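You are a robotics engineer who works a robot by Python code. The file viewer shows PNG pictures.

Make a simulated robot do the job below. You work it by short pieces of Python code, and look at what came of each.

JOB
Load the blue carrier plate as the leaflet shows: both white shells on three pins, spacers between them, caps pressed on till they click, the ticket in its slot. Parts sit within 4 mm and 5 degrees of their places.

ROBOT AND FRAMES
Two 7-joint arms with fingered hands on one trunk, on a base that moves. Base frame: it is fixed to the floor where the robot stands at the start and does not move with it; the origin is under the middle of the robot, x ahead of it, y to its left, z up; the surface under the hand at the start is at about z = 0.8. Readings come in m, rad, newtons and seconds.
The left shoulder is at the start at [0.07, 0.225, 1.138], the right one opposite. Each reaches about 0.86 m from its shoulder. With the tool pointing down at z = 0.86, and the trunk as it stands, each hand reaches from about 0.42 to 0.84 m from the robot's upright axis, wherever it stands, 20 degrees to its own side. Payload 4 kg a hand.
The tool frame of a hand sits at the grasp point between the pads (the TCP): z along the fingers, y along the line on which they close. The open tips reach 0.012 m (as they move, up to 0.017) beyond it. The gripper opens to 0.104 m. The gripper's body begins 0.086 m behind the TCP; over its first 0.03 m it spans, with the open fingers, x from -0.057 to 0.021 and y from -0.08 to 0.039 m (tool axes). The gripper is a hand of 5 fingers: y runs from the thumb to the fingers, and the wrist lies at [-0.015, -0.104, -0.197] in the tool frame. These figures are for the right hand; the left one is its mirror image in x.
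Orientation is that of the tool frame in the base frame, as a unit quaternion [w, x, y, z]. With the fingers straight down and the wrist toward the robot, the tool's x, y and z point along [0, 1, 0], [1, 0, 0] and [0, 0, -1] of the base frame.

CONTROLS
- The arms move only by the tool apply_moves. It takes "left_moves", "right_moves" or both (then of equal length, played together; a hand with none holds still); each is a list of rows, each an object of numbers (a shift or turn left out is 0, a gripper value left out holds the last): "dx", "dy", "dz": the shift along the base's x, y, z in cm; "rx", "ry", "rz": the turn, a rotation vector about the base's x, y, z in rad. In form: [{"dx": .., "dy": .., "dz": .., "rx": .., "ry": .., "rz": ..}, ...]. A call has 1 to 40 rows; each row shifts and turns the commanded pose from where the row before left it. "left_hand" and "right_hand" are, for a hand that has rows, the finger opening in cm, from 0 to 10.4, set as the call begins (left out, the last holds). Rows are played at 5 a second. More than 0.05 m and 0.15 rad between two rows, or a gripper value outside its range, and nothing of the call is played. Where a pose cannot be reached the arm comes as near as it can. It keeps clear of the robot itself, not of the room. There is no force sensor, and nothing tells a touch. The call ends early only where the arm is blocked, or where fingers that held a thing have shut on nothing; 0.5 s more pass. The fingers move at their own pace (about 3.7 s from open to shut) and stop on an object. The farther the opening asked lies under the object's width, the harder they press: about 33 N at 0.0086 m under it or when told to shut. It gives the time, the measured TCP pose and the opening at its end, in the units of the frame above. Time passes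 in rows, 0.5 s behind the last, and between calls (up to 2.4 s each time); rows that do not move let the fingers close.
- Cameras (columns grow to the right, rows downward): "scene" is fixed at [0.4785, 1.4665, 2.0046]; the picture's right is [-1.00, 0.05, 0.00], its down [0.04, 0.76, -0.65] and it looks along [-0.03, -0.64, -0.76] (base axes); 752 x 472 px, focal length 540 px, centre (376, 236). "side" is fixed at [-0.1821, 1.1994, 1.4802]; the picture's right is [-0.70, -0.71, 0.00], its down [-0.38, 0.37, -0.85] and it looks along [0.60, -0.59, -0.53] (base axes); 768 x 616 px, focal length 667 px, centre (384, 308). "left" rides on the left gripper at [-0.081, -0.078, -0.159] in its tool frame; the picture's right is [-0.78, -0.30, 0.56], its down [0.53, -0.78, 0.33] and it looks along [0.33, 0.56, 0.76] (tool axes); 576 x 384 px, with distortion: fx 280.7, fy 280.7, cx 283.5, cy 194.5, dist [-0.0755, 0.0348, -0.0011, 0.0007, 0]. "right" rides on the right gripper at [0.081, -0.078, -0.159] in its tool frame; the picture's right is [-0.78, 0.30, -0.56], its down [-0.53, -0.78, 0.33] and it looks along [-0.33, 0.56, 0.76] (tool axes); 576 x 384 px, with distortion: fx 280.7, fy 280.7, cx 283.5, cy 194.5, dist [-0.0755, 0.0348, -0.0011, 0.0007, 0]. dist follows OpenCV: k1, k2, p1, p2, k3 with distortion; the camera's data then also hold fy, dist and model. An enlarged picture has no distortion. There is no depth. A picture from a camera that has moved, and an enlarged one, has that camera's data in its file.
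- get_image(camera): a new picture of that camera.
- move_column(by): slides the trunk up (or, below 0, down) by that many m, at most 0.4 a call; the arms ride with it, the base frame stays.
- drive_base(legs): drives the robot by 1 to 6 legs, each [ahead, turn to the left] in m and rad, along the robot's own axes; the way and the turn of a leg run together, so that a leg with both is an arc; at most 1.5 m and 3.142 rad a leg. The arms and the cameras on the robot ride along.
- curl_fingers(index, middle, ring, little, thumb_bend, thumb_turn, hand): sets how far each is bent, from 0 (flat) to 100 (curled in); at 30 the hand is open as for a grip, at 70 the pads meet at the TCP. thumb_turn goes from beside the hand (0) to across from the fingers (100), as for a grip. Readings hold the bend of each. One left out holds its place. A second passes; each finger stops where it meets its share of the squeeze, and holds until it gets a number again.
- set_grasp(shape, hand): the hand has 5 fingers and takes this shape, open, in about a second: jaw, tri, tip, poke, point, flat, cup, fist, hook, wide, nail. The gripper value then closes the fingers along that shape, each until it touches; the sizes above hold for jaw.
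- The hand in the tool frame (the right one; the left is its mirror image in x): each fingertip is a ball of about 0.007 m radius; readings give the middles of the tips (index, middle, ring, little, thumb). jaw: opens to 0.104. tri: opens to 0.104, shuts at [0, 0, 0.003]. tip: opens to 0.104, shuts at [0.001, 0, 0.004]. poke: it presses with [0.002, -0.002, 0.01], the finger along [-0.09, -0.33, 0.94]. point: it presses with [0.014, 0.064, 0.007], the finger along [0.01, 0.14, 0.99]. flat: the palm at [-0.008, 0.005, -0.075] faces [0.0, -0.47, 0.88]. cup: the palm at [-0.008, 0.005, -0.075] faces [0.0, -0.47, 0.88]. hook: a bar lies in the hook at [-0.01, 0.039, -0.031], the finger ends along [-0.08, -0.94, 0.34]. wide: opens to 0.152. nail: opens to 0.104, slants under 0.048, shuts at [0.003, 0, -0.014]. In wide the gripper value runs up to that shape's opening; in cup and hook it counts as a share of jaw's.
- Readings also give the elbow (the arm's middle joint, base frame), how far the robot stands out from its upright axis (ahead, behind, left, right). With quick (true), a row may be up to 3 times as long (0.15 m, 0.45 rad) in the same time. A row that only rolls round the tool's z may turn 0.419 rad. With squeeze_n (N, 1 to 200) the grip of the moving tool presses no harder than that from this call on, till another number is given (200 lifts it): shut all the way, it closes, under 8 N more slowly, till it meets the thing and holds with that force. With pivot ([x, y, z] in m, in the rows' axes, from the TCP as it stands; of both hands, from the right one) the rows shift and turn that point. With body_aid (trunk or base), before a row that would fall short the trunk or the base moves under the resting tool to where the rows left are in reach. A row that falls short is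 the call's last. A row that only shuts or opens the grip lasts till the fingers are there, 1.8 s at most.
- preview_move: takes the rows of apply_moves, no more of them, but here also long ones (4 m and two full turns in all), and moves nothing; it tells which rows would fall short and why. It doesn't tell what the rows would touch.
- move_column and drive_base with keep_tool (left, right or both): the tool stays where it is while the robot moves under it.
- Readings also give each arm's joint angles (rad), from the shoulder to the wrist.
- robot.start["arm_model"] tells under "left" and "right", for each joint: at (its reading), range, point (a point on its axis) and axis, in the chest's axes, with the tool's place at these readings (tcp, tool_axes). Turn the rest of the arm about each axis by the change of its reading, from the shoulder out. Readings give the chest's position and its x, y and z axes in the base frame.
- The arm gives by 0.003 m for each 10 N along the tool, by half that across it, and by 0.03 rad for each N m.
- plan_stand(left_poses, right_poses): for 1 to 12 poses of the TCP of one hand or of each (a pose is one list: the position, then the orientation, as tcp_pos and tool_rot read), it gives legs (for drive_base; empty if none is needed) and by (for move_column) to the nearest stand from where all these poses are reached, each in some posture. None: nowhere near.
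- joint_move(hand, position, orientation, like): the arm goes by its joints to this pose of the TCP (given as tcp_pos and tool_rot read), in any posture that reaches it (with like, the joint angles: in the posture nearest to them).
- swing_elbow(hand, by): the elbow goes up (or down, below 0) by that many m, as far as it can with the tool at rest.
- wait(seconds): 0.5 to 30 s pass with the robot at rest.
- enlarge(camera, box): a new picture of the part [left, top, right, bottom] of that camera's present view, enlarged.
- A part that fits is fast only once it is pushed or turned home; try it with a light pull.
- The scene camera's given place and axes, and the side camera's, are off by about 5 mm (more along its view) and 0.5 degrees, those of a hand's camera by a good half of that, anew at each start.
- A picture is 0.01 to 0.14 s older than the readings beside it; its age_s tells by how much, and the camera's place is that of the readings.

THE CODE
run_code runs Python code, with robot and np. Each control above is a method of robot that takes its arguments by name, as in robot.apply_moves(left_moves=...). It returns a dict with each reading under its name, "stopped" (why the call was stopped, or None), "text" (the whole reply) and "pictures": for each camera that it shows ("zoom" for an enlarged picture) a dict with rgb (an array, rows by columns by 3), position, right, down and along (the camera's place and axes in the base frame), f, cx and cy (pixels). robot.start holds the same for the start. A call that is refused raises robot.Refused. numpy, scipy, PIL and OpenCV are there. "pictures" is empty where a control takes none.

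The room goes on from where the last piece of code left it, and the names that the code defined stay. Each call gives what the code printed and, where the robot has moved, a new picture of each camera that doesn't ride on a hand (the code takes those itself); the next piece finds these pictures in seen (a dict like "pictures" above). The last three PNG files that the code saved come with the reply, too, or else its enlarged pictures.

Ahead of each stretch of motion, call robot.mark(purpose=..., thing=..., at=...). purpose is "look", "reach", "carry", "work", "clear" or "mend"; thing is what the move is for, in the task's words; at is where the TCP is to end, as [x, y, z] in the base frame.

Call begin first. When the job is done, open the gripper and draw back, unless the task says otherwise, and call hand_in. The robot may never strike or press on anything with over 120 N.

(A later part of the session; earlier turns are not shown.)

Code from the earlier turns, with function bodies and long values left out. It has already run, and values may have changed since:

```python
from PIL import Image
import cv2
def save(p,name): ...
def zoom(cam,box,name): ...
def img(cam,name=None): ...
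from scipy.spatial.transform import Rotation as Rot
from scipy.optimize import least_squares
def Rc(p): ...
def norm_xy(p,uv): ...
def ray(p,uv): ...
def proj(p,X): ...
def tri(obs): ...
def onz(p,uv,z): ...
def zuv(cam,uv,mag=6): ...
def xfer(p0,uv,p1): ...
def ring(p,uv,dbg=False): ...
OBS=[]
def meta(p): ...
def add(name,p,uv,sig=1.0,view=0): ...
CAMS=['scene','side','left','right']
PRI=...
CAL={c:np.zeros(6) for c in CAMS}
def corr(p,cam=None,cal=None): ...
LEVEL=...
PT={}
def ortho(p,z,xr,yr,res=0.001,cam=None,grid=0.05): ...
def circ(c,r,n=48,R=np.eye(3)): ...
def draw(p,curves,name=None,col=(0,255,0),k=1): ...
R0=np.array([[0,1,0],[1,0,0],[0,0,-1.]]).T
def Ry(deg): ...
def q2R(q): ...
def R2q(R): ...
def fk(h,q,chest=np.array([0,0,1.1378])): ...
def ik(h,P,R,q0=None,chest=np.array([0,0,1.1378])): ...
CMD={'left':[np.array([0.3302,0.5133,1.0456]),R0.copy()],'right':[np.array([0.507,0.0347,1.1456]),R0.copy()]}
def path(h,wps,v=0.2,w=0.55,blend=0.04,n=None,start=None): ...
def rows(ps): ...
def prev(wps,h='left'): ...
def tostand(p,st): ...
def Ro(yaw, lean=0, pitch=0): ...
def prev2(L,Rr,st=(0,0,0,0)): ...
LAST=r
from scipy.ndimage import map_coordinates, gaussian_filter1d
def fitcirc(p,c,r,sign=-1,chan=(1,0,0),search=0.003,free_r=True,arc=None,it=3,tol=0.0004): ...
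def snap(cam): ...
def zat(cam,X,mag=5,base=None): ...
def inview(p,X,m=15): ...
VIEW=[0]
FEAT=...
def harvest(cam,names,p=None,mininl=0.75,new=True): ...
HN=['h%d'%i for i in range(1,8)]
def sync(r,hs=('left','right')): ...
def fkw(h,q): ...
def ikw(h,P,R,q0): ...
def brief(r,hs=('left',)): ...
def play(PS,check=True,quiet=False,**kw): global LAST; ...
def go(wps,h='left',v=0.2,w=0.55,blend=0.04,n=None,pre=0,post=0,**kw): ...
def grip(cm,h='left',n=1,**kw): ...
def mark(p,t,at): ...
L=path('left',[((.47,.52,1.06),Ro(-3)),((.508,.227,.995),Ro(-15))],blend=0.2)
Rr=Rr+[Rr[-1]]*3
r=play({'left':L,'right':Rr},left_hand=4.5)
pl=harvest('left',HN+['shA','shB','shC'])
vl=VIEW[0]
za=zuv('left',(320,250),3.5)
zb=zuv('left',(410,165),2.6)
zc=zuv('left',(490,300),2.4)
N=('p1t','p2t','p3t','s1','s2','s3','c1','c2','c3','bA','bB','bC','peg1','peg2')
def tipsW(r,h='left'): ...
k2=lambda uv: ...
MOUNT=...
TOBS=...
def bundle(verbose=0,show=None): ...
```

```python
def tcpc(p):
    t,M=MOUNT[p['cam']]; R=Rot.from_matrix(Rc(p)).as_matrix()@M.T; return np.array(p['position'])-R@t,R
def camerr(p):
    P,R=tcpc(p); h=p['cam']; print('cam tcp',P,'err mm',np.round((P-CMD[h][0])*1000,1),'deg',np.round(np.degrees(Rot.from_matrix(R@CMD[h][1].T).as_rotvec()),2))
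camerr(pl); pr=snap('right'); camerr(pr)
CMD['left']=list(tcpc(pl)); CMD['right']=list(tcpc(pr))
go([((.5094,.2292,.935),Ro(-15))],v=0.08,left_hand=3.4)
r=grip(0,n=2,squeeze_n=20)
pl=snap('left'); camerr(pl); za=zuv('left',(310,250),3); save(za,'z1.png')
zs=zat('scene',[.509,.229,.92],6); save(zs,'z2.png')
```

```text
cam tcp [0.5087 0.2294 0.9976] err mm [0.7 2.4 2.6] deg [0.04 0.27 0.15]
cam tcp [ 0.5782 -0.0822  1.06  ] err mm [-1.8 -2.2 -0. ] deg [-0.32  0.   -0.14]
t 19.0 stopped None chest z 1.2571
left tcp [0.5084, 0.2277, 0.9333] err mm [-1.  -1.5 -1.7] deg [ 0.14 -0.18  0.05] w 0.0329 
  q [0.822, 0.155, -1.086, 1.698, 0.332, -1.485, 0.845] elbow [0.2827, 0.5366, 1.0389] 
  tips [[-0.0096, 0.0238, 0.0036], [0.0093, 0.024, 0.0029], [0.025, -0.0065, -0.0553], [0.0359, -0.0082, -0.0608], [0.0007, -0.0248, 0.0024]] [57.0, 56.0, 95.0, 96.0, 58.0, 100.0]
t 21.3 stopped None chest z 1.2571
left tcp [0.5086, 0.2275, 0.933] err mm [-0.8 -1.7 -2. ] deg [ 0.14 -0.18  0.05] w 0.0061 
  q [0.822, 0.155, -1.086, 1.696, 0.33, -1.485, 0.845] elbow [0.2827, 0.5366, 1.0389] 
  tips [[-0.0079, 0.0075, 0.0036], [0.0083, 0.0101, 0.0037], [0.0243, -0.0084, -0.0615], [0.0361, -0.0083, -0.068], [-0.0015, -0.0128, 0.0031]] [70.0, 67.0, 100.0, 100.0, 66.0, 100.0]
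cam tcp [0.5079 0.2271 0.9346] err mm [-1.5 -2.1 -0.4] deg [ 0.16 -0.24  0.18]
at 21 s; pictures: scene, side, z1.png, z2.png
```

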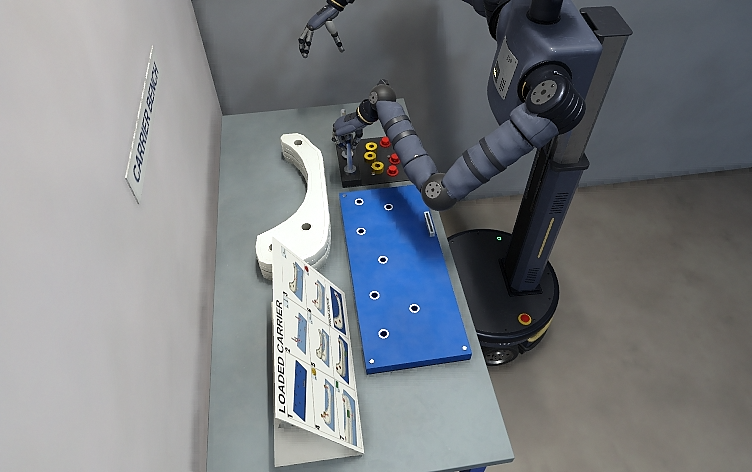

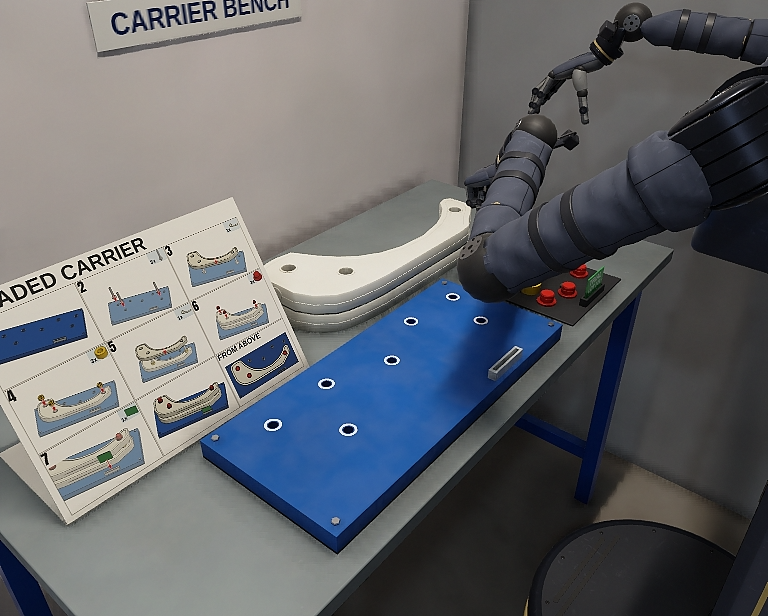

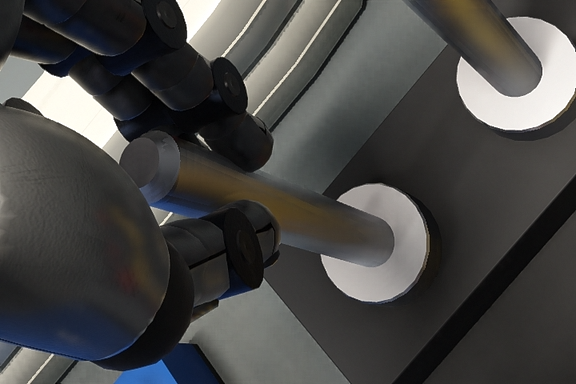

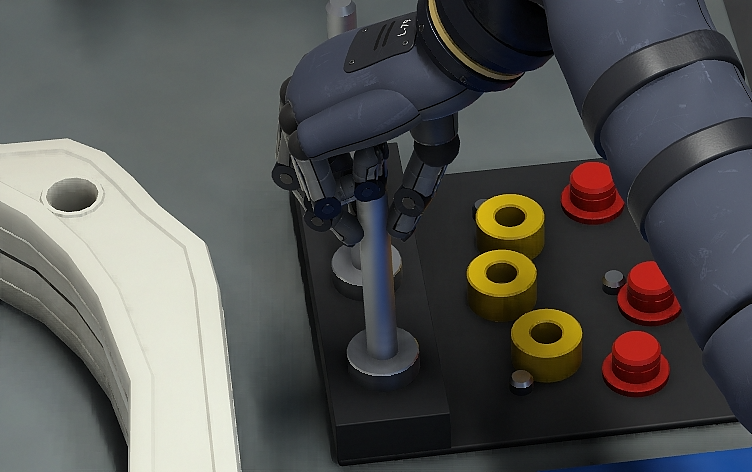

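```python
CMD['left'][0]+=np.array([-.0008,-.0014,-.0012])
za_grip=za; pl_grip=pl
h=PT['h1']; mark('carry','pin',[h[0],h[1],.936])
P=CMD['left'][0].copy()
up=path('left',[(P+[0,0,.036],None)],v=0.06)[:-1]
rest=path('left',[(P+[0,0,.065],None),((h[0],h[1],.99),Ro(10)),((h[0],h[1],.972),Ro(10))],v=0.2,blend=0.03,start=up[-1])
play({'left':up+rest[1:]})
pl=harvest('left',['h2','h3','h4']); vl=VIEW[0]; camerr(pl)
za=zat('left',h+[0,0,.04],2.6,pl); save(za,'z1.png')
zs=zat('scene',h+[0,0,.06],6); save(zs,'z2.png')
zd=zat('side',h+[0,0,.06],6); save(zd,'z3.png')
```

```text
t 26.4 stopped None chest z 1.2573
left tcp [0.4359, 0.808, 0.9693] err mm [ 0.1 -2.  -2.7] deg [ 0.09 -0.07  0.14] w 0.0061 
  q [0.161, 1.609, -0.476, 1.756, 1.246, -0.648, 0.485] elbow [0.0352, 0.821, 1.2639] 
  tips [[-0.0079, 0.0069, 0.0028], [0.0073, 0.0103, 0.0045], [0.0245, -0.0042, -0.0665], [0.0377, -0.005, -0.0714], [-0.0009, -0.0121, 0.0018]] [70.0, 67.0, 100.0, 100.0, 66.0, 100.0]
left h2 [ 0.3 -0.6] r 12.5 inl 1.00 
left h3 [ 0.4 -0.5] r 12.5 inl 1.00 
cam tcp [0.4358 0.8074 0.9706] err mm [ 0.  -2.6 -1.4] deg [ 0.26 -0.15  0.19]
at 26 s; pictures: scene, side, z1.png, z2.png, z3.png
```

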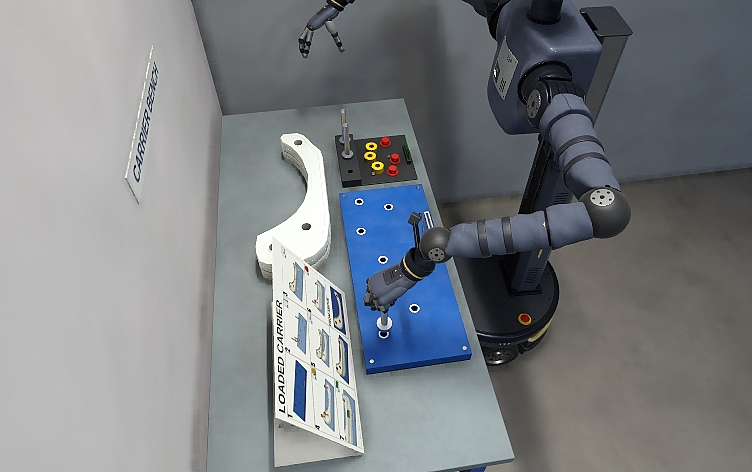

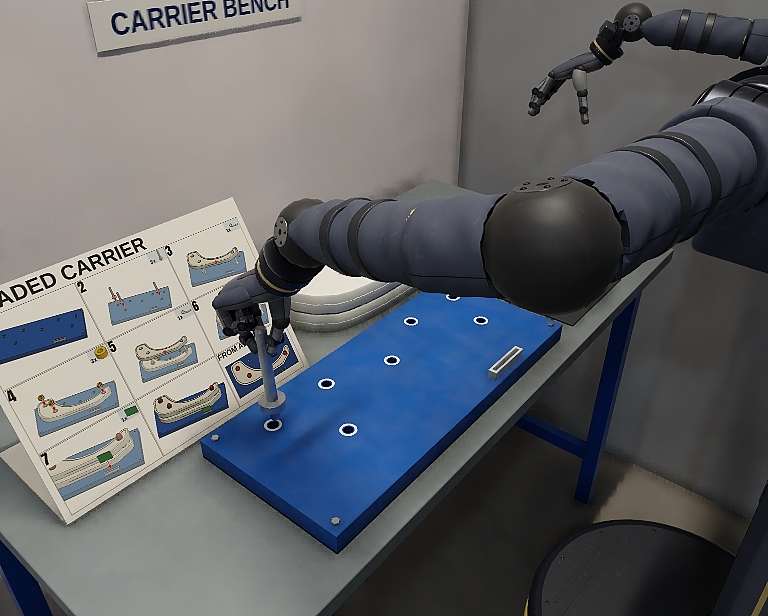

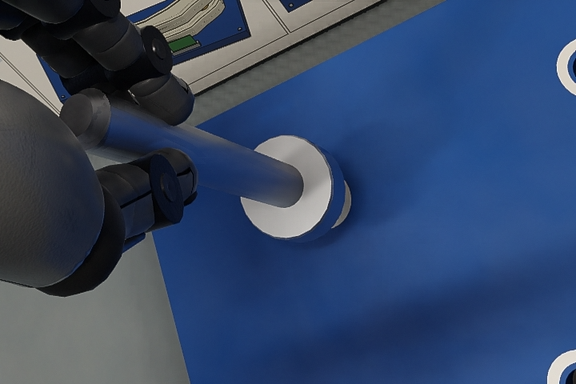

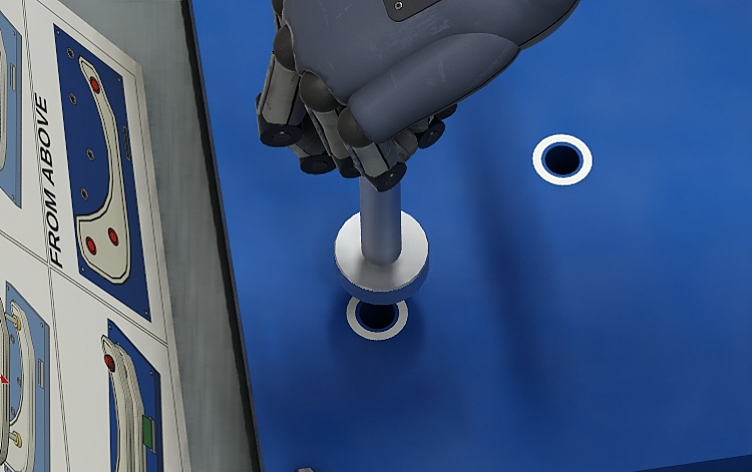

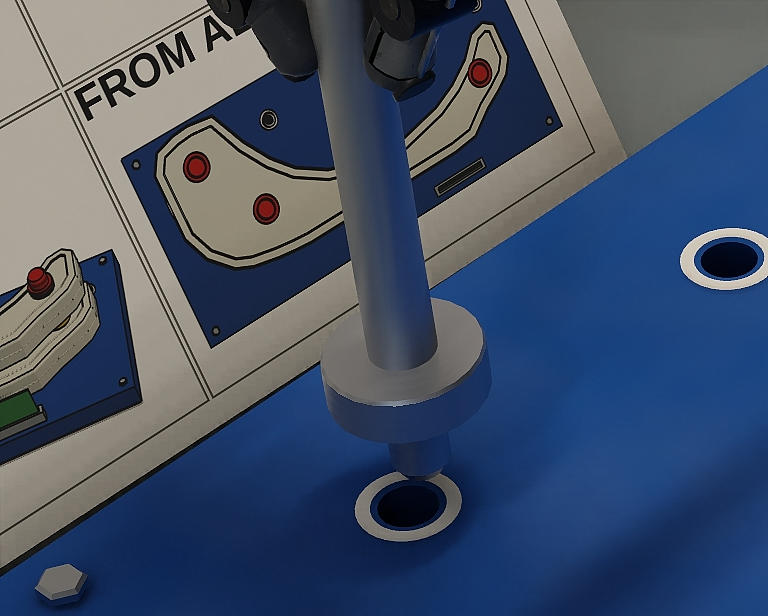

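```python
def frame(a):
    a=np.array(a,float)/np.linalg.norm(a); x=np.cross([0,1,0],a); x/=np.linalg.norm(x); return np.c_[x,np.cross(a,x),a]
def revol_pts(x,q,feats):
    """x=[cx,cy,cz,tx,ty]; feats: ('c',h,r,part) part in all/near/far; ('s',h0,h1,r) -> points, outward normals"""
    F=frame([x[3],x[4],1]); a=F[:,2]; c=np.array(x[:3]); Ps=[];Ns=[]
    v=q['position']-c; v=v-a*(v@a); dist=np.linalg.norm(v); v/=dist; u=np.cross(a,v)
    for f in feats:
        if f[0]=='c':
            rng={'all':(-180,174),'near':(-80,80),'far':(100,260)}.get(f[3],f[3]); t=np.radians(np.arange(rng[0],rng[1]+1,6))
            n=np.outer(np.cos(t),v)+np.outer(np.sin(t),u); Ps.append(c+a*f[1]+n*f[2]); Ns.append(n)
        else:
            al=np.arccos(min(f[3]/dist,1))
            for s in (1,-1):
                n=np.cos(al)*v+s*np.sin(al)*u; hh=np.linspace(f[1],f[2],max(6,int(abs(f[2]-f[1])/.002)))
                Ps.append(c+np.outer(hh,a)+n*f[3]); Ns.append(np.tile(n,(len(hh),1)))
    return Ps,Ns
def fitrev(views,x0,prior=(.01,.01,.01,.2,.2),searches=(.003,.002,.001,.0007),name=None):
    x=np.array(x0,float); Q=[corr(p) for p,_ in views]; IM=[cv2.GaussianBlur(np.sqrt(p['rgb'].astype(np.float32)),(0,0),0.9) for p,_ in views]
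    for sr in searches:
        data=[]
        for (p,fe),q,im in zip(views,Q,IM):
            Ps,Ns=revol_pts(x,q,fe); uv=[];nn=[]
            for P_ in Ps:
                u=proj(q,P_); t=np.gradient(u,axis=0); t/=np.linalg.norm(t,axis=1)[:,None]; uv.append(u); nn.append(np.c_[t[:,1],-t[:,0]])
            uv=np.vstack(uv); nn=np.vstack(nn); sc=q['f']/((np.vstack(Ps)-q['position'])@q['along'])
            s=np.linspace(-sr,sr,41); G=uv[:,None]+nn[:,None]*(s[None,:]*sc[:,None])[...,None]
            val=lambda G: np.stack([map_coordinates(im[...,k],[G[...,1],G[...,0]],order=1,mode='nearest') for k in range(3)],-1)
            g=np.linalg.norm(val(G+nn[:,None])-val(G-nn[:,None]),axis=-1); j=g.argmax(1); w=g.max(1)
            ok=(w>0.45)&(j>0)&(j<40)&(uv[:,0]>2)&(uv[:,1]>2)&(uv[:,0]<im.shape[1]-2)&(uv[:,1]<im.shape[0]-2)
            data.append((G[np.arange(len(j)),j],nn,sc,ok))
        def f(y):
            r=[]
            for (p,fe),q,(E,nn,sc,ok) in zip(views,Q,data):
                r.append((((proj(q,np.vstack(revol_pts(y,q,fe)[0]))-E)*nn).sum(1)/sc)[ok]/max(sr/4,.00025))
            return np.r_[np.concatenate(r),(y-x0)/prior]
        s_=least_squares(f,x,loss='cauchy',x_scale=[1e-3]*3+[.01]*2); x=s_.x
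    print('fit',x[:3],'tilt deg',np.round(np.degrees(x[3:]),2),'inl',int((np.abs(s_.fun)<1.5).sum()),'/',sum(len(d[3]) for d in data))
    if name:
        ims=[draw(p,revol_pts(x,q,fe)[0]) for (p,fe),q in zip(views,Q)]; Hh=max(i.shape[0] for i in ims)
        Image.fromarray(np.hstack([np.pad(i,((0,Hh-i.shape[0]),(0,0),(0,0))) for i in ims])).save(name)
    return x
# pin: origin at the collar's top
PL=[('c',0,.0185,'all'),('c',.120,.0049,'all'),('s',.004,.115,.008)]
PS=[('c',0,.0187,'far'),('c',-.0115,.019,'near'),('s',.004,.07,.008)]
PD=PS+[('s',-.011,-.001,.019),('s',-.032,-.026,.007)]
x=fitrev([(za,PL),(zs,PS),(zd,PD)],[h[0],h[1]-.001,.8765,0,0],name='z1.png')
print('foot',x[:3]-.036*frame([x[3],x[4],1])[:,2],'hole',h)
for z in (zs,zd): print(fitcirc(z,h,**FEAT['h1'])[:3])
```

```text
fit [0.4346 0.8073 0.8786] tilt deg [1.33 1.78] inl 322 / 494
foot [0.4337 0.8062 0.8426] hole [0.4358 0.81   0.8319]
(array([0.4357, 0.8099, 0.8319]), np.float64(0.012513758829171892), np.float64(0.6888888888888889))
(array([0.4359, 0.8099, 0.8319]), np.float64(0.012525348974810682), np.float64(0.8777777777777778))
at 26 s; pictures: none, as the robot has not moved
```

View /workdir/runs/start0/z1.png

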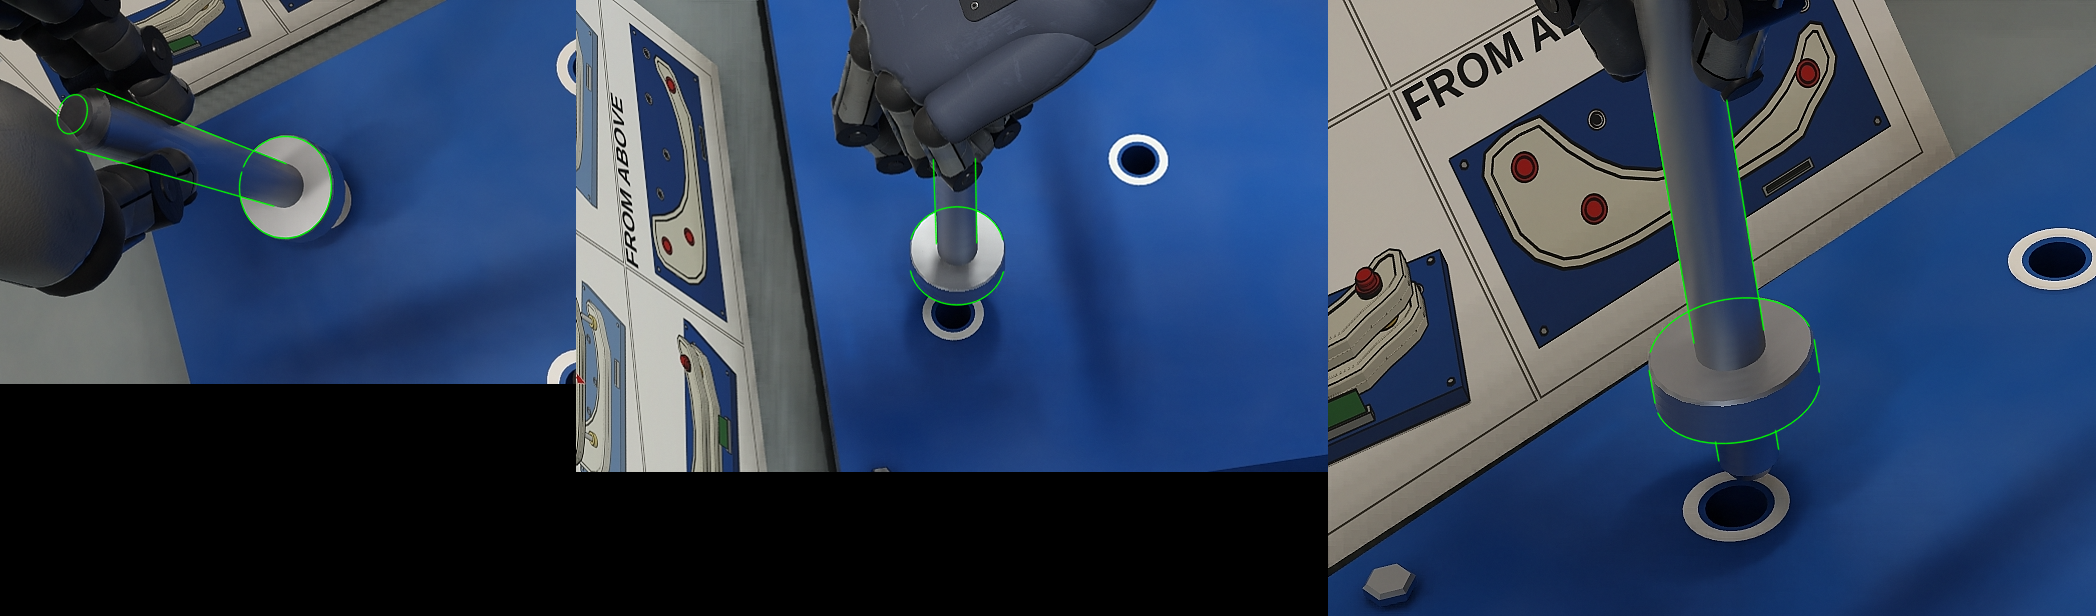

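```python
def tcp_now(p=None,h='left'):
    P=np.array(LAST[h+'_tcp_pos']); return P if p is None else (P+tcpc(p)[0])/2
def align(x,target,p=None,h='left',tilt=True):
    """commanded pose that brings the part (origin x[:3], tilt x[3:]) upright to target"""
    a=frame([x[3],x[4],1])[:,2]; rv=np.cross(a,[0,0,1.]); s=np.linalg.norm(rv)
    dR=Rot.from_rotvec(rv/s*np.arcsin(s)).as_matrix() if (tilt and s>1e-6) else np.eye(3)
    T=tcp_now(p,h); Tn=np.array(target)+dR@(T-x[:3]); return CMD[h][0]+Tn-T,dR@CMD[h][1]
_fit=fitrev
def fitrev(views,x0,name=None,**k):
    x=_fit(views,x0,**k)
    if name:
        ims=[]
        for p,fe in views:
            q=corr(p); Ps=revol_pts(x,q,fe)[0]; im=draw(p,Ps); uv=proj(q,np.vstack(Ps)); c=(uv.min(0)+uv.max(0))/2
            l=int(np.clip(c[0]-200,0,im.shape[1]-400)); t=int(np.clip(c[1]-192,0,im.shape[0]-384)); ims.append(im[t:t+384,l:l+400])
        Image.fromarray(np.hstack(ims)).save(name)
    return x
def seepin(c,cams=('left','scene','side'),name='z1.png',tilt=(0,0),**k):
    global pl
    pl=snap('left'); c=np.array(c); V=[]
    if 'left' in cams: V.append((zat('left',c+[0,0,.05],2.6,pl),PL))
    if 'scene' in cams: V.append((zat('scene',c+[0,0,.01],6),PS))
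    if 'side' in cams: V.append((zat('side',c+[0,0,.015],6),PD))
    return fitrev(V,np.r_[c,tilt],name=name,**k)
go([align(x,[h[0],h[1],.8705],pl)],v=0.03)
x=seepin([h[0],h[1],.8705]); print('foot-hole',(x[:3]-.036*frame([x[3],x[4],1])[:,2]-h)*1000)
```

```text
t 27.2 stopped None chest z 1.2573
left tcp [0.435, 0.8086, 0.962] err mm [ 0.1 -1.2 -1.9] deg [-0.11 -0.07 -0.1 ] w 0.0061 
  q [0.143, 1.621, -0.503, 1.775, 1.159, -0.599, 0.56] elbow [0.0348, 0.8166, 1.2659] 
  tips [[-0.0079, 0.0069, 0.0028], [0.0073, 0.0103, 0.0045], [0.0245, -0.0042, -0.0665], [0.0377, -0.005, -0.0714], [-0.0009, -0.0121, 0.0018]] [70.0, 67.0, 100.0, 100.0, 66.0, 100.0]
fit [0.4349 0.8114 0.8701] tilt deg [0.02 0.54] inl 311 / 494
foot-hole [-0.9564  1.0527  2.1846]
at 27 s; pictures: scene, side, z1.png
```

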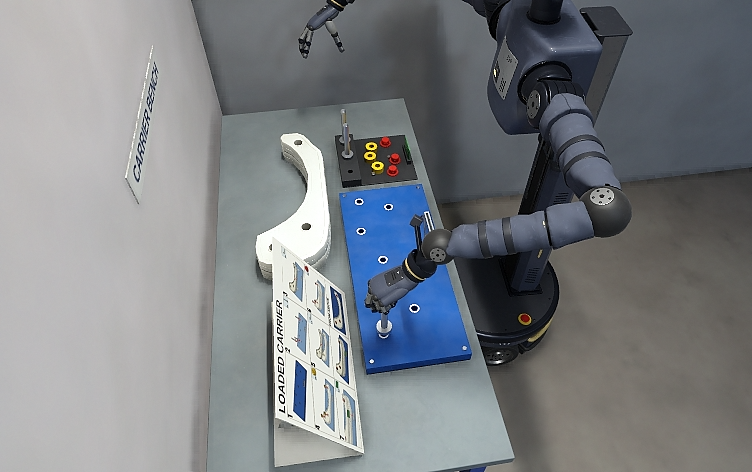

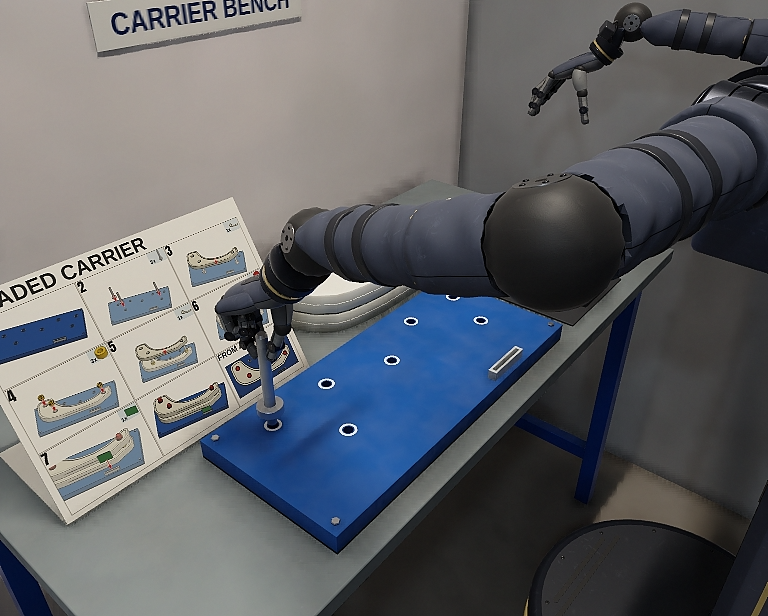

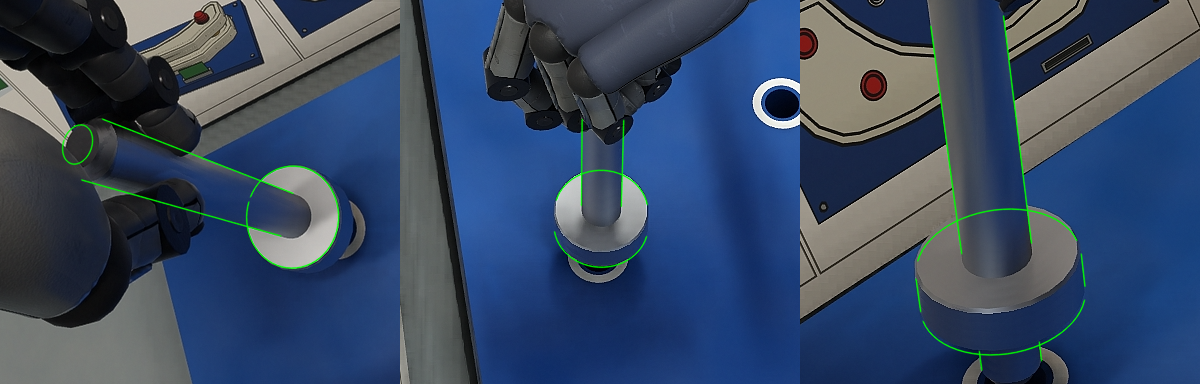

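```python
P,R=align(x,[h[0],h[1]+.0002,.8685],pl,tilt=False)
go([(P,R),(P-[0,0,.026],R)],v=0.025,blend=0.001)
x=seepin([h[0],h[1],.844]); print('collar-hole',(x[:3]-h)*1000)
```

```text
t 29.3 stopped None chest z 1.2571
left tcp [0.4366, 0.807, 0.9359] err mm [ 0.7 -1.6 -0.4] deg [-0.11 -0.07 -0.02] w 0.0035 
  q [0.131, 1.555, -0.515, 1.749, 1.082, -0.588, 0.579] elbow [0.038, 0.8212, 1.245] 
  tips [[-0.0082, 0.005, 0.0031], [0.0107, -0.0013, 0.0006], [0.0245, -0.0042, -0.0665], [0.0377, -0.005, -0.0714], [-0.0006, -0.0027, -0.0008]] [71.0, 73.0, 100.0, 100.0, 69.0, 100.0]
fit [0.4334 0.8114 0.8455] tilt deg [ 2.41 -0.4 ] inl 131 / 494
collar-hole [-2.3514  1.4511 13.5805]
at 30 s; pictures: scene, side, z1.png
```

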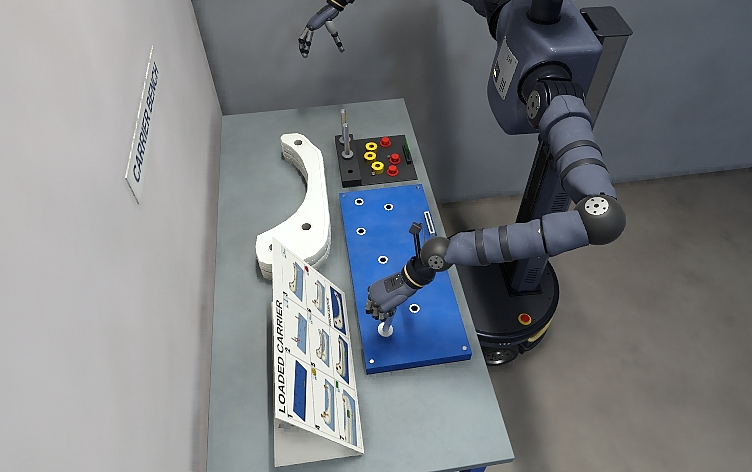

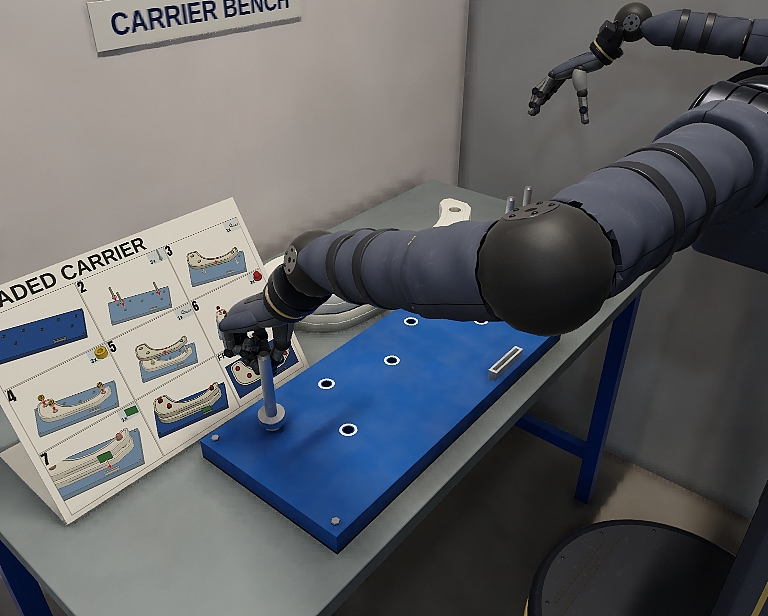

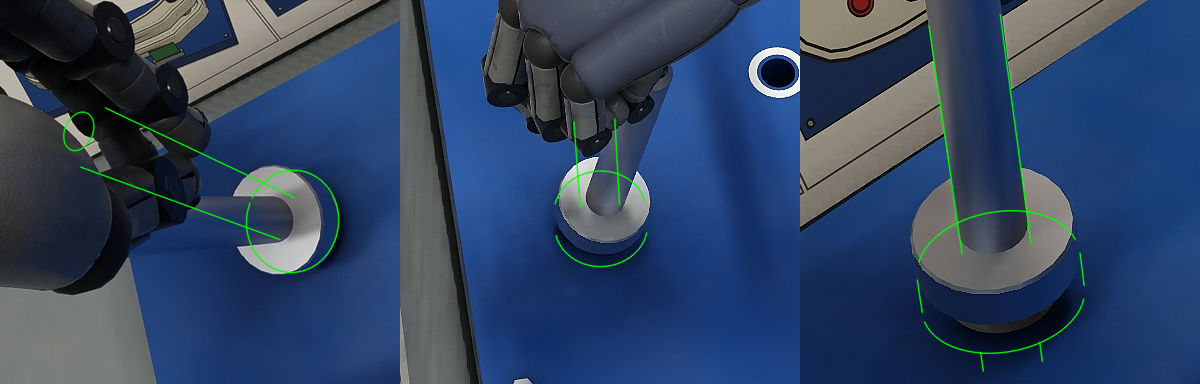

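```python
zs=zat('scene',h+[0,0,.07],6); zd=zat('side',h+[0,0,.09],4); save(zs,'z2.png'); save(zd,'z3.png')
x=seepin([h[0]-.004,h[1]+.004,.858],tilt=(-.2,.17)); print('collar-hole',(x[:3]-h)*1000)
print(LAST['text'])
```

```text
fit [0.4319 0.8129 0.8577] tilt deg [-9.53  6.39] inl 213 / 494
collar-hole [-3.8603  2.892  25.7443]
time: 29.3
left_tcp_pos: [0.4366, 0.807, 0.9359]
left_tool_rot: [0.0, 0.643, 0.766, 0.019]
left_gripper_width: 0.0035
left_shape: tri
left_bend: [71.0, 73.0, 100.0, 100.0, 69.0, 100.0]
left_fingertips: [[-0.0082, 0.005, 0.0031], [0.0107, -0.0013, 0.0006], [0.0245, -0.0042, -0.0665], [0.0377, -0.005, -0.0714], [-0.0006, -0.0027, -0.0008]]
left_joint angles: [0.131, 1.555, -0.515, 1.749, 1.082, -0.588, 0.579]
left_elbow: [0.038, 0.8212, 1.245]
right_tcp_pos: [0.5787, -0.0803, 1.06]
right_tool_rot: [-0.092, 0.625, 0.771, 0.076]
right_gripper_width: 0.1036
right_shape: jaw
right_bend: [30.0, 30.0, 30.0, 30.0, 30.0, 97.0]
right_fingertips: [[0.0066, 0.0576, 0.0029], [-0.0109, 0.0586, 0.0035], [-0.0283, 0.0592, 0.0002], [-0.043, 0.0565, -0.0183], [-0.0008, -0.0593, 0.0021]]
right_joint angles: [1.251, 1.243, -1.19, 1.593, -1.569, 0.972, -2.916]
right_elbow: [0.1957, -0.258, 1.2248]
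left joints allow a turn about the tool's z of: [0.0, -2.793]
trunk travel left (down, up): [-0.752, 0.188]
robot x, y, heading: [-0.0224, 0.2604, 0.054]
stands out: [0.663, 0.27, 0.611, 0.597]
chest position: [-0.0223, 0.2614, 1.2571]
chest axes: [[0.9986, 0.0522, -0.0003], [-0.0522, 0.9986, 0.0], [0.0003, 0.0, 1.0]]
at 30 s; pictures: z2.png, z3.png, z1.png
```

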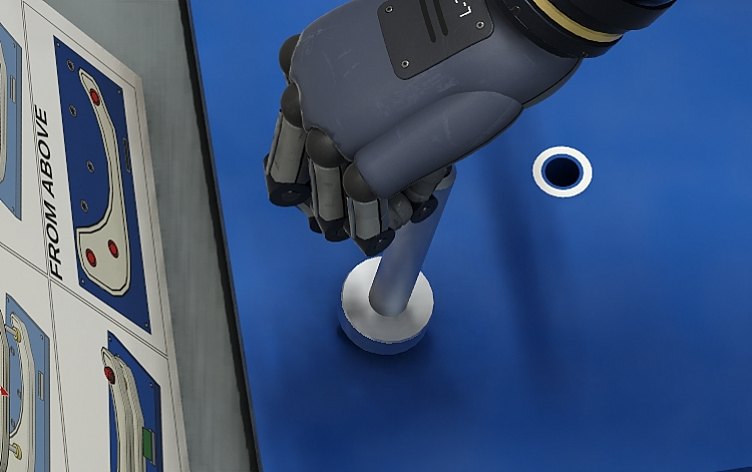

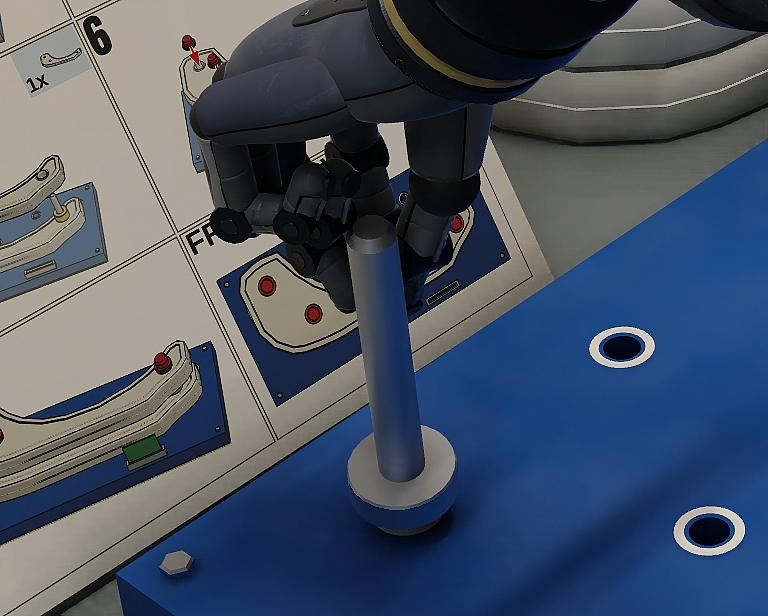

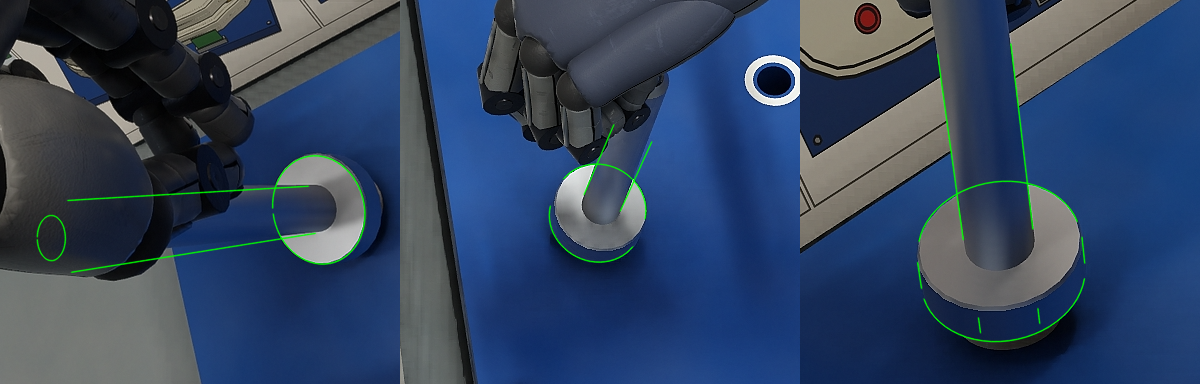

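```python
x=seepin([.4317,.813,.8575],tilt=(-.215,.155),searches=(.002,.002,.001,.001,.0007)); print('collar-hole',(x[:3]-h)*1000)
a=frame([x[3],x[4],1])[:,2]; T=tcp_now(pl); Rt=q2R(LAST['left_tool_rot'])
for s in (-.026,0,.07,.08,.09,.1,.12): print(s,x[:3]+a*s,(x[:3]+a*s-T)@Rt)
```

```text
fit [0.4318 0.8129 0.8577] tilt deg [-10.83   7.17] inl 200 / 494
collar-hole [-3.99    2.9685 25.7926]
-0.026 [0.4366 0.8098 0.8324] [-0.0001 -0.002   0.1039]
0 [0.4318 0.8129 0.8577] [ 0.0044 -0.0054  0.0786]
0.07 [0.4189 0.8215 0.926 ] [ 0.0168 -0.0147  0.0103]
0.08 [0.4171 0.8227 0.9358] [ 0.0185 -0.016   0.0005]
0.09 [0.4152 0.8239 0.9455] [ 0.0203 -0.0173 -0.0092]
0.1 [0.4134 0.8251 0.9553] [ 0.022  -0.0186 -0.019 ]
0.12 [0.4097 0.8276 0.9748] [ 0.0256 -0.0213 -0.0385]
at 30 s; pictures: z1.png
```

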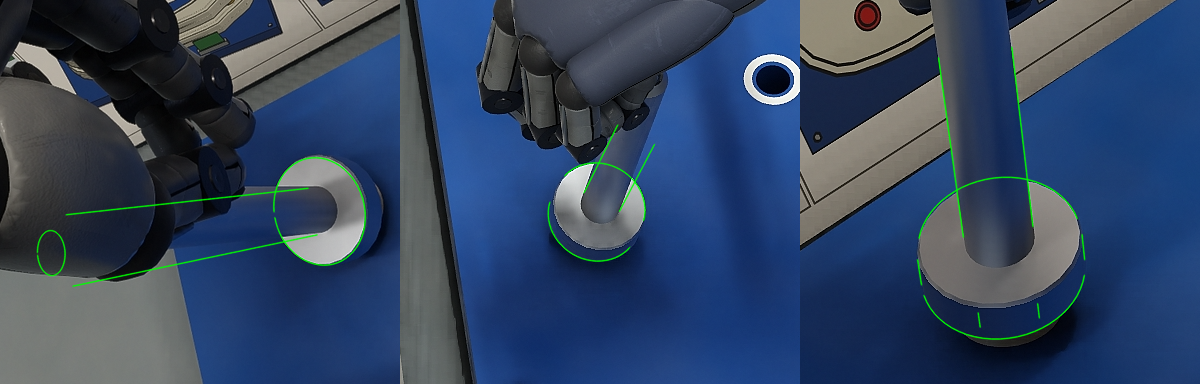

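```python
zs=zat('scene',h+[0,0,.06],8); zd=zat('side',h+[0,0,.08],6); za=zat('left',h+[0,0,.07],3,pl)
x=fitrev([(za,[('c',0,.0185,'all'),('s',.004,.07,.008)]),(zs,[('c',0,.0187,'all'),('s',.004,.05,.008)]),(zd,[('c',0,.0187,'far'),('c',.12,.0049,'all'),('s',.004,.115,.008),('c',-.0115,.019,'near')])],[.432,.813,.8577,-.14,.10])
for z,n in ((za,'z1.png'),(zs,'z2.png'),(zd,'z3.png')):
    draw(z,revol_pts(x,corr(z),[('c',0,.0187,'all'),('c',.12,.0049,'all'),('s',.004,.115,.008)])[0],n,k=2 if z is za else 1)
```

```text
fit [0.432  0.8128 0.8576] tilt deg [-8.43  5.79] inl 300 / 456
at 30 s; pictures: z1.png, z2.png, z3.png
```

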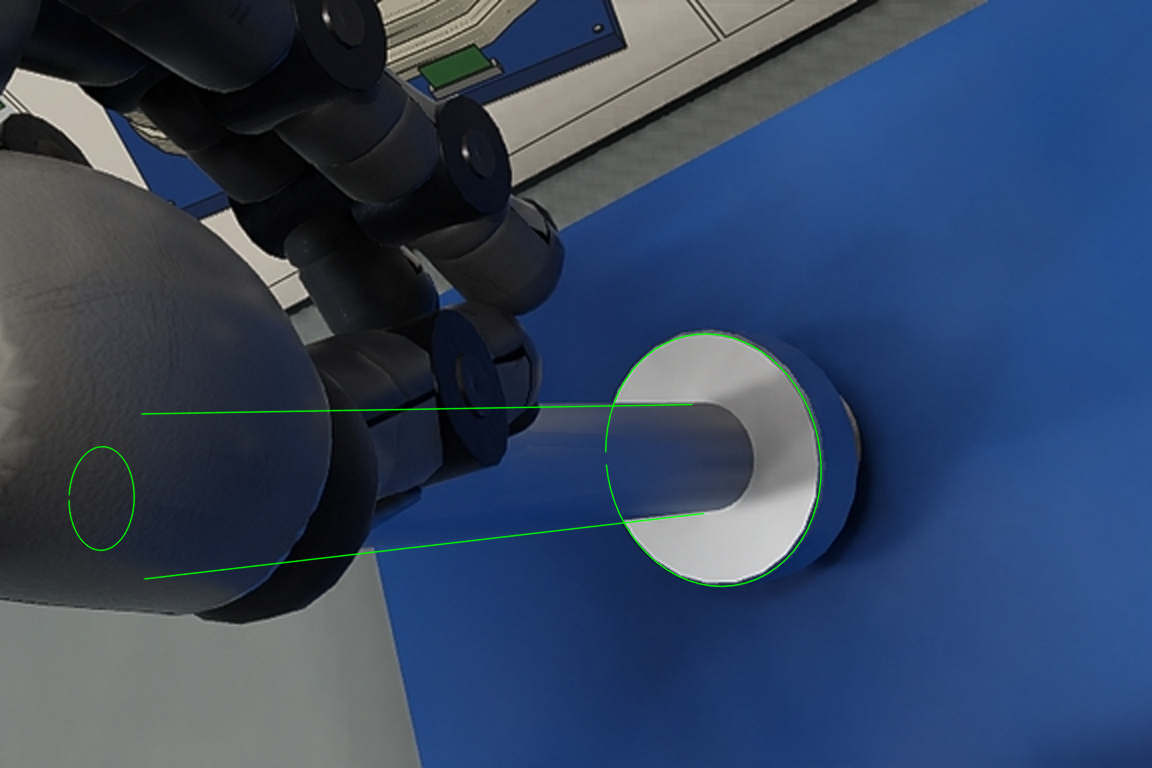

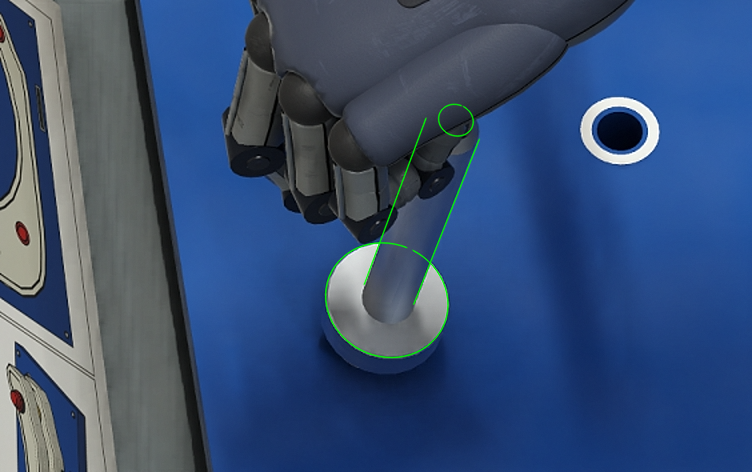

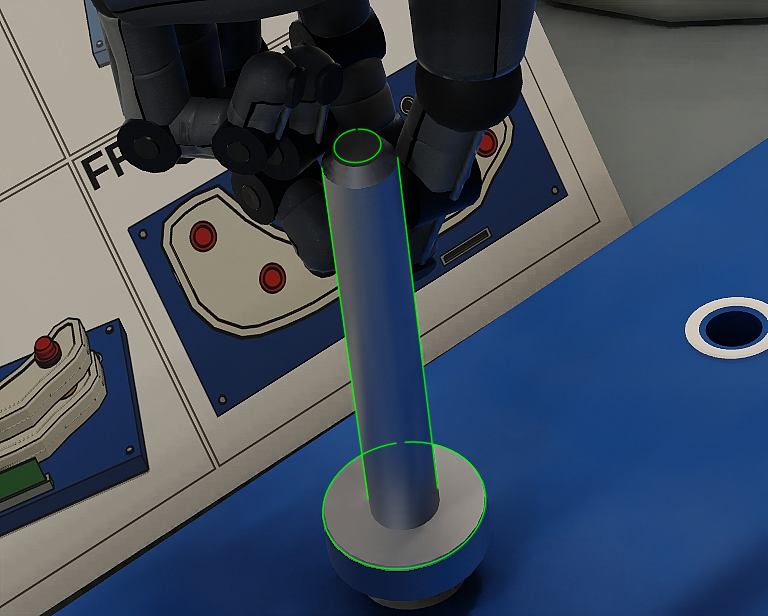

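```python
mark('mend','pin',[h[0],h[1],.936])
r=grip(4.5,n=1)
pl=snap('left')
zs=zat('scene',h+[0,0,.06],8); zd=zat('side',h+[0,0,.08],6); za=zat('left',h+[0,0,.07],3,pl)
for z,n in ((za,'z1.png'),(zs,'z2.png'),(zd,'z3.png')):
    draw(z,revol_pts(x,corr(z),[('c',0,.0187,'all'),('c',.12,.0049,'all'),('s',.004,.115,.008)])[0],n)
```

```text
t 30.8 stopped None chest z 1.2573
left tcp [0.4366, 0.8075, 0.9349] err mm [ 0.7 -1.1 -1.4] deg [-0.11 -0.07  0.06] w 0.044 
  q [0.129, 1.557, -0.515, 1.749, 1.082, -0.588, 0.581] elbow [0.0378, 0.8207, 1.2455] 
  tips [[-0.0095, 0.0287, 0.0038], [0.0085, 0.0302, 0.0044], [0.025, -0.0071, -0.0545], [0.0364, -0.0085, -0.0626], [0.0003, -0.0303, 0.0028]] [53.0, 53.0, 95.0, 96.0, 54.0, 100.0]
at 31 s; pictures: scene, side, z1.png, z2.png, z3.png
```

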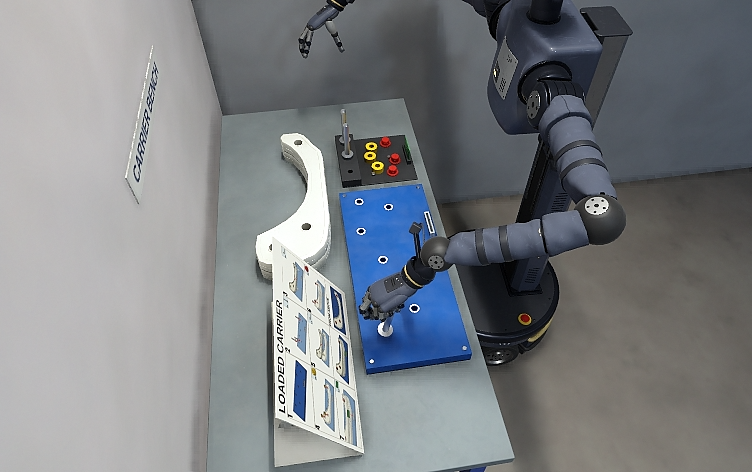

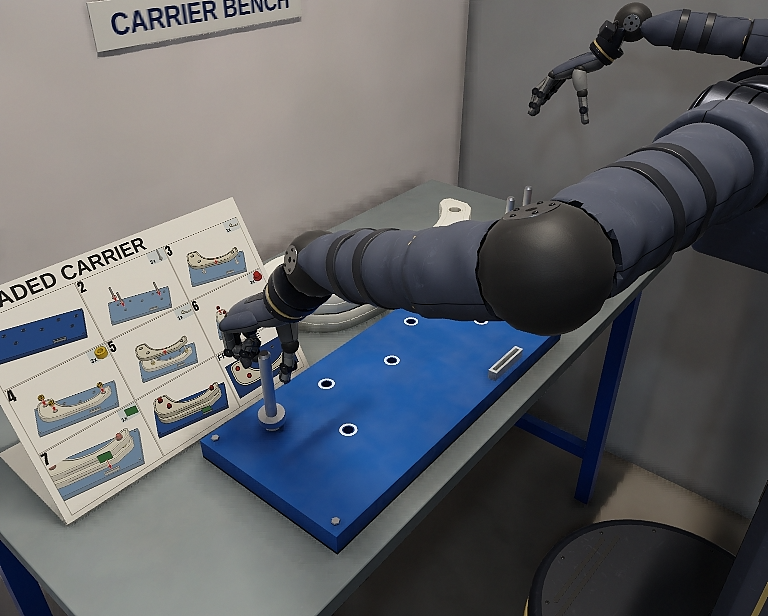

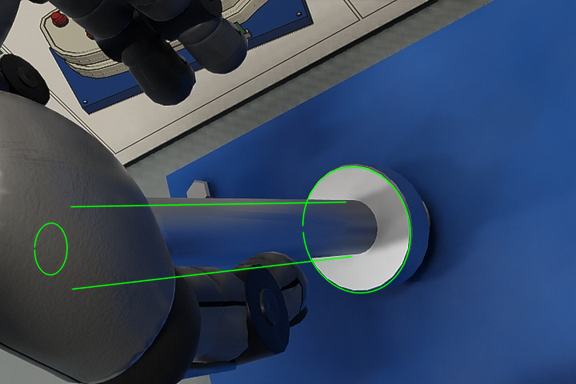

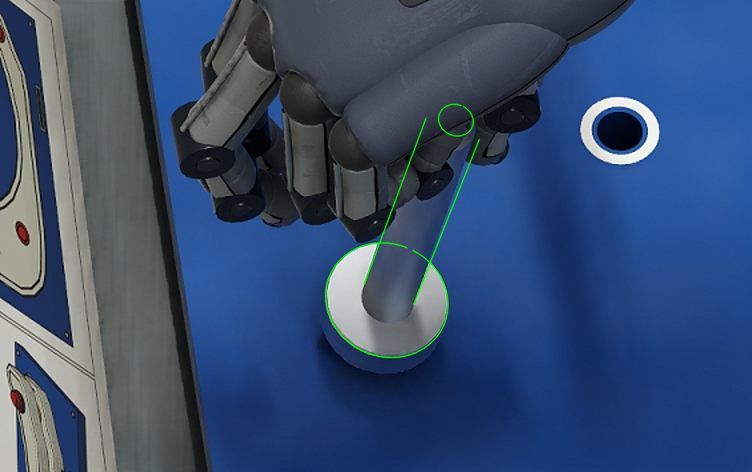

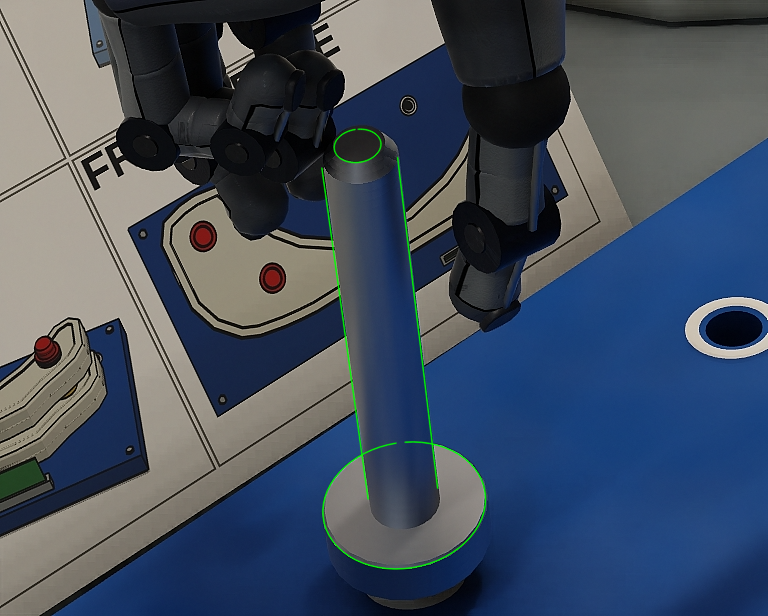

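```python
VV=lambda: [(za,[('c',0,.0185,'all'),('s',.004,.085,.008)]),(zs,[('c',0,.0187,'all'),('s',.004,.05,.008)]),(zd,[('c',0,.0187,'far'),('c',.12,.0049,'all'),('s',.004,.115,.008),('c',-.0115,.019,'near')])]
x=fitrev(VV(),x)
a=frame([x[3],x[4],1])[:,2]; rv=np.cross([0,0,1.],a); rv=rv/np.linalg.norm(rv)*np.arccos(a[2]); dR=Rot.from_rotvec(rv).as_matrix()
off=tcp_now(pl)-CMD['left'][0]; print(off)
Rg=dR@Ro(10); Pg=x[:3]+a*.096+Rg@[0,.0008,0]
go([(Pg-off*[1,1,0],Rg)],v=0.06,w=0.35)
pl=snap('left'); camerr(pl)
zs=zat('scene',h+[0,0,.06],8); zd=zat('side',h+[0,0,.08],6); za=zat('left',x[:3]+a*.08,2.6,pl)
x=fitrev(VV(),x); a=frame([x[3],x[4],1])[:,2]
for T,Rt in (tcpc(pl),(np.array(LAST['left_tcp_pos']),q2R(LAST['left_tool_rot']))): print('pin in tool',(x[:3]+a*.092-T)@Rt)
draw(za,revol_pts(x,corr(za),[('c',0,.0187,'all'),('c',.12,.0049,'all'),('s',.004,.115,.008)])[0]+list(tcpc(pl)[0]+np.array(LAST['left_fingertips'])@tcpc(pl)[1].T),'z1.png',k=2);
```

```text
fit [0.4323 0.8125 0.8573] tilt deg [-7.89  5.29] inl 301 / 470
[ 0.0001 -0.0012 -0.0004]
t 32.2 stopped None chest z 1.2573
left tcp [0.4195, 0.8218, 0.9527] err mm [-0.4 -0.8  0.6] deg [-0.03 -0.03  0.26] w 0.0438 
  q [0.059, 1.754, -0.648, 1.731, 1.463, -0.201, 0.424] elbow [0.0303, 0.8167, 1.3031] 
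  tips [[-0.0095, 0.0287, 0.0038], [0.0085, 0.0302, 0.0044], [0.025, -0.0071, -0.0545], [0.0364, -0.0081, -0.061], [0.0003, -0.0303, 0.0028]] [53.0, 53.0, 95.0, 96.0, 53.0, 100.0]
cam tcp [0.4196 0.8202 0.9539] err mm [-0.3 -2.4  1.8] deg [ 0.1  -0.    0.42]
fit [0.4335 0.812  0.8563] tilt deg [-7.37  5.56] inl 310 / 470
pin in tool [0.001  0.0015 0.007 ]
pin in tool [-0.0007  0.0014  0.0059]
at 32 s; pictures: scene, side, z1.png
```

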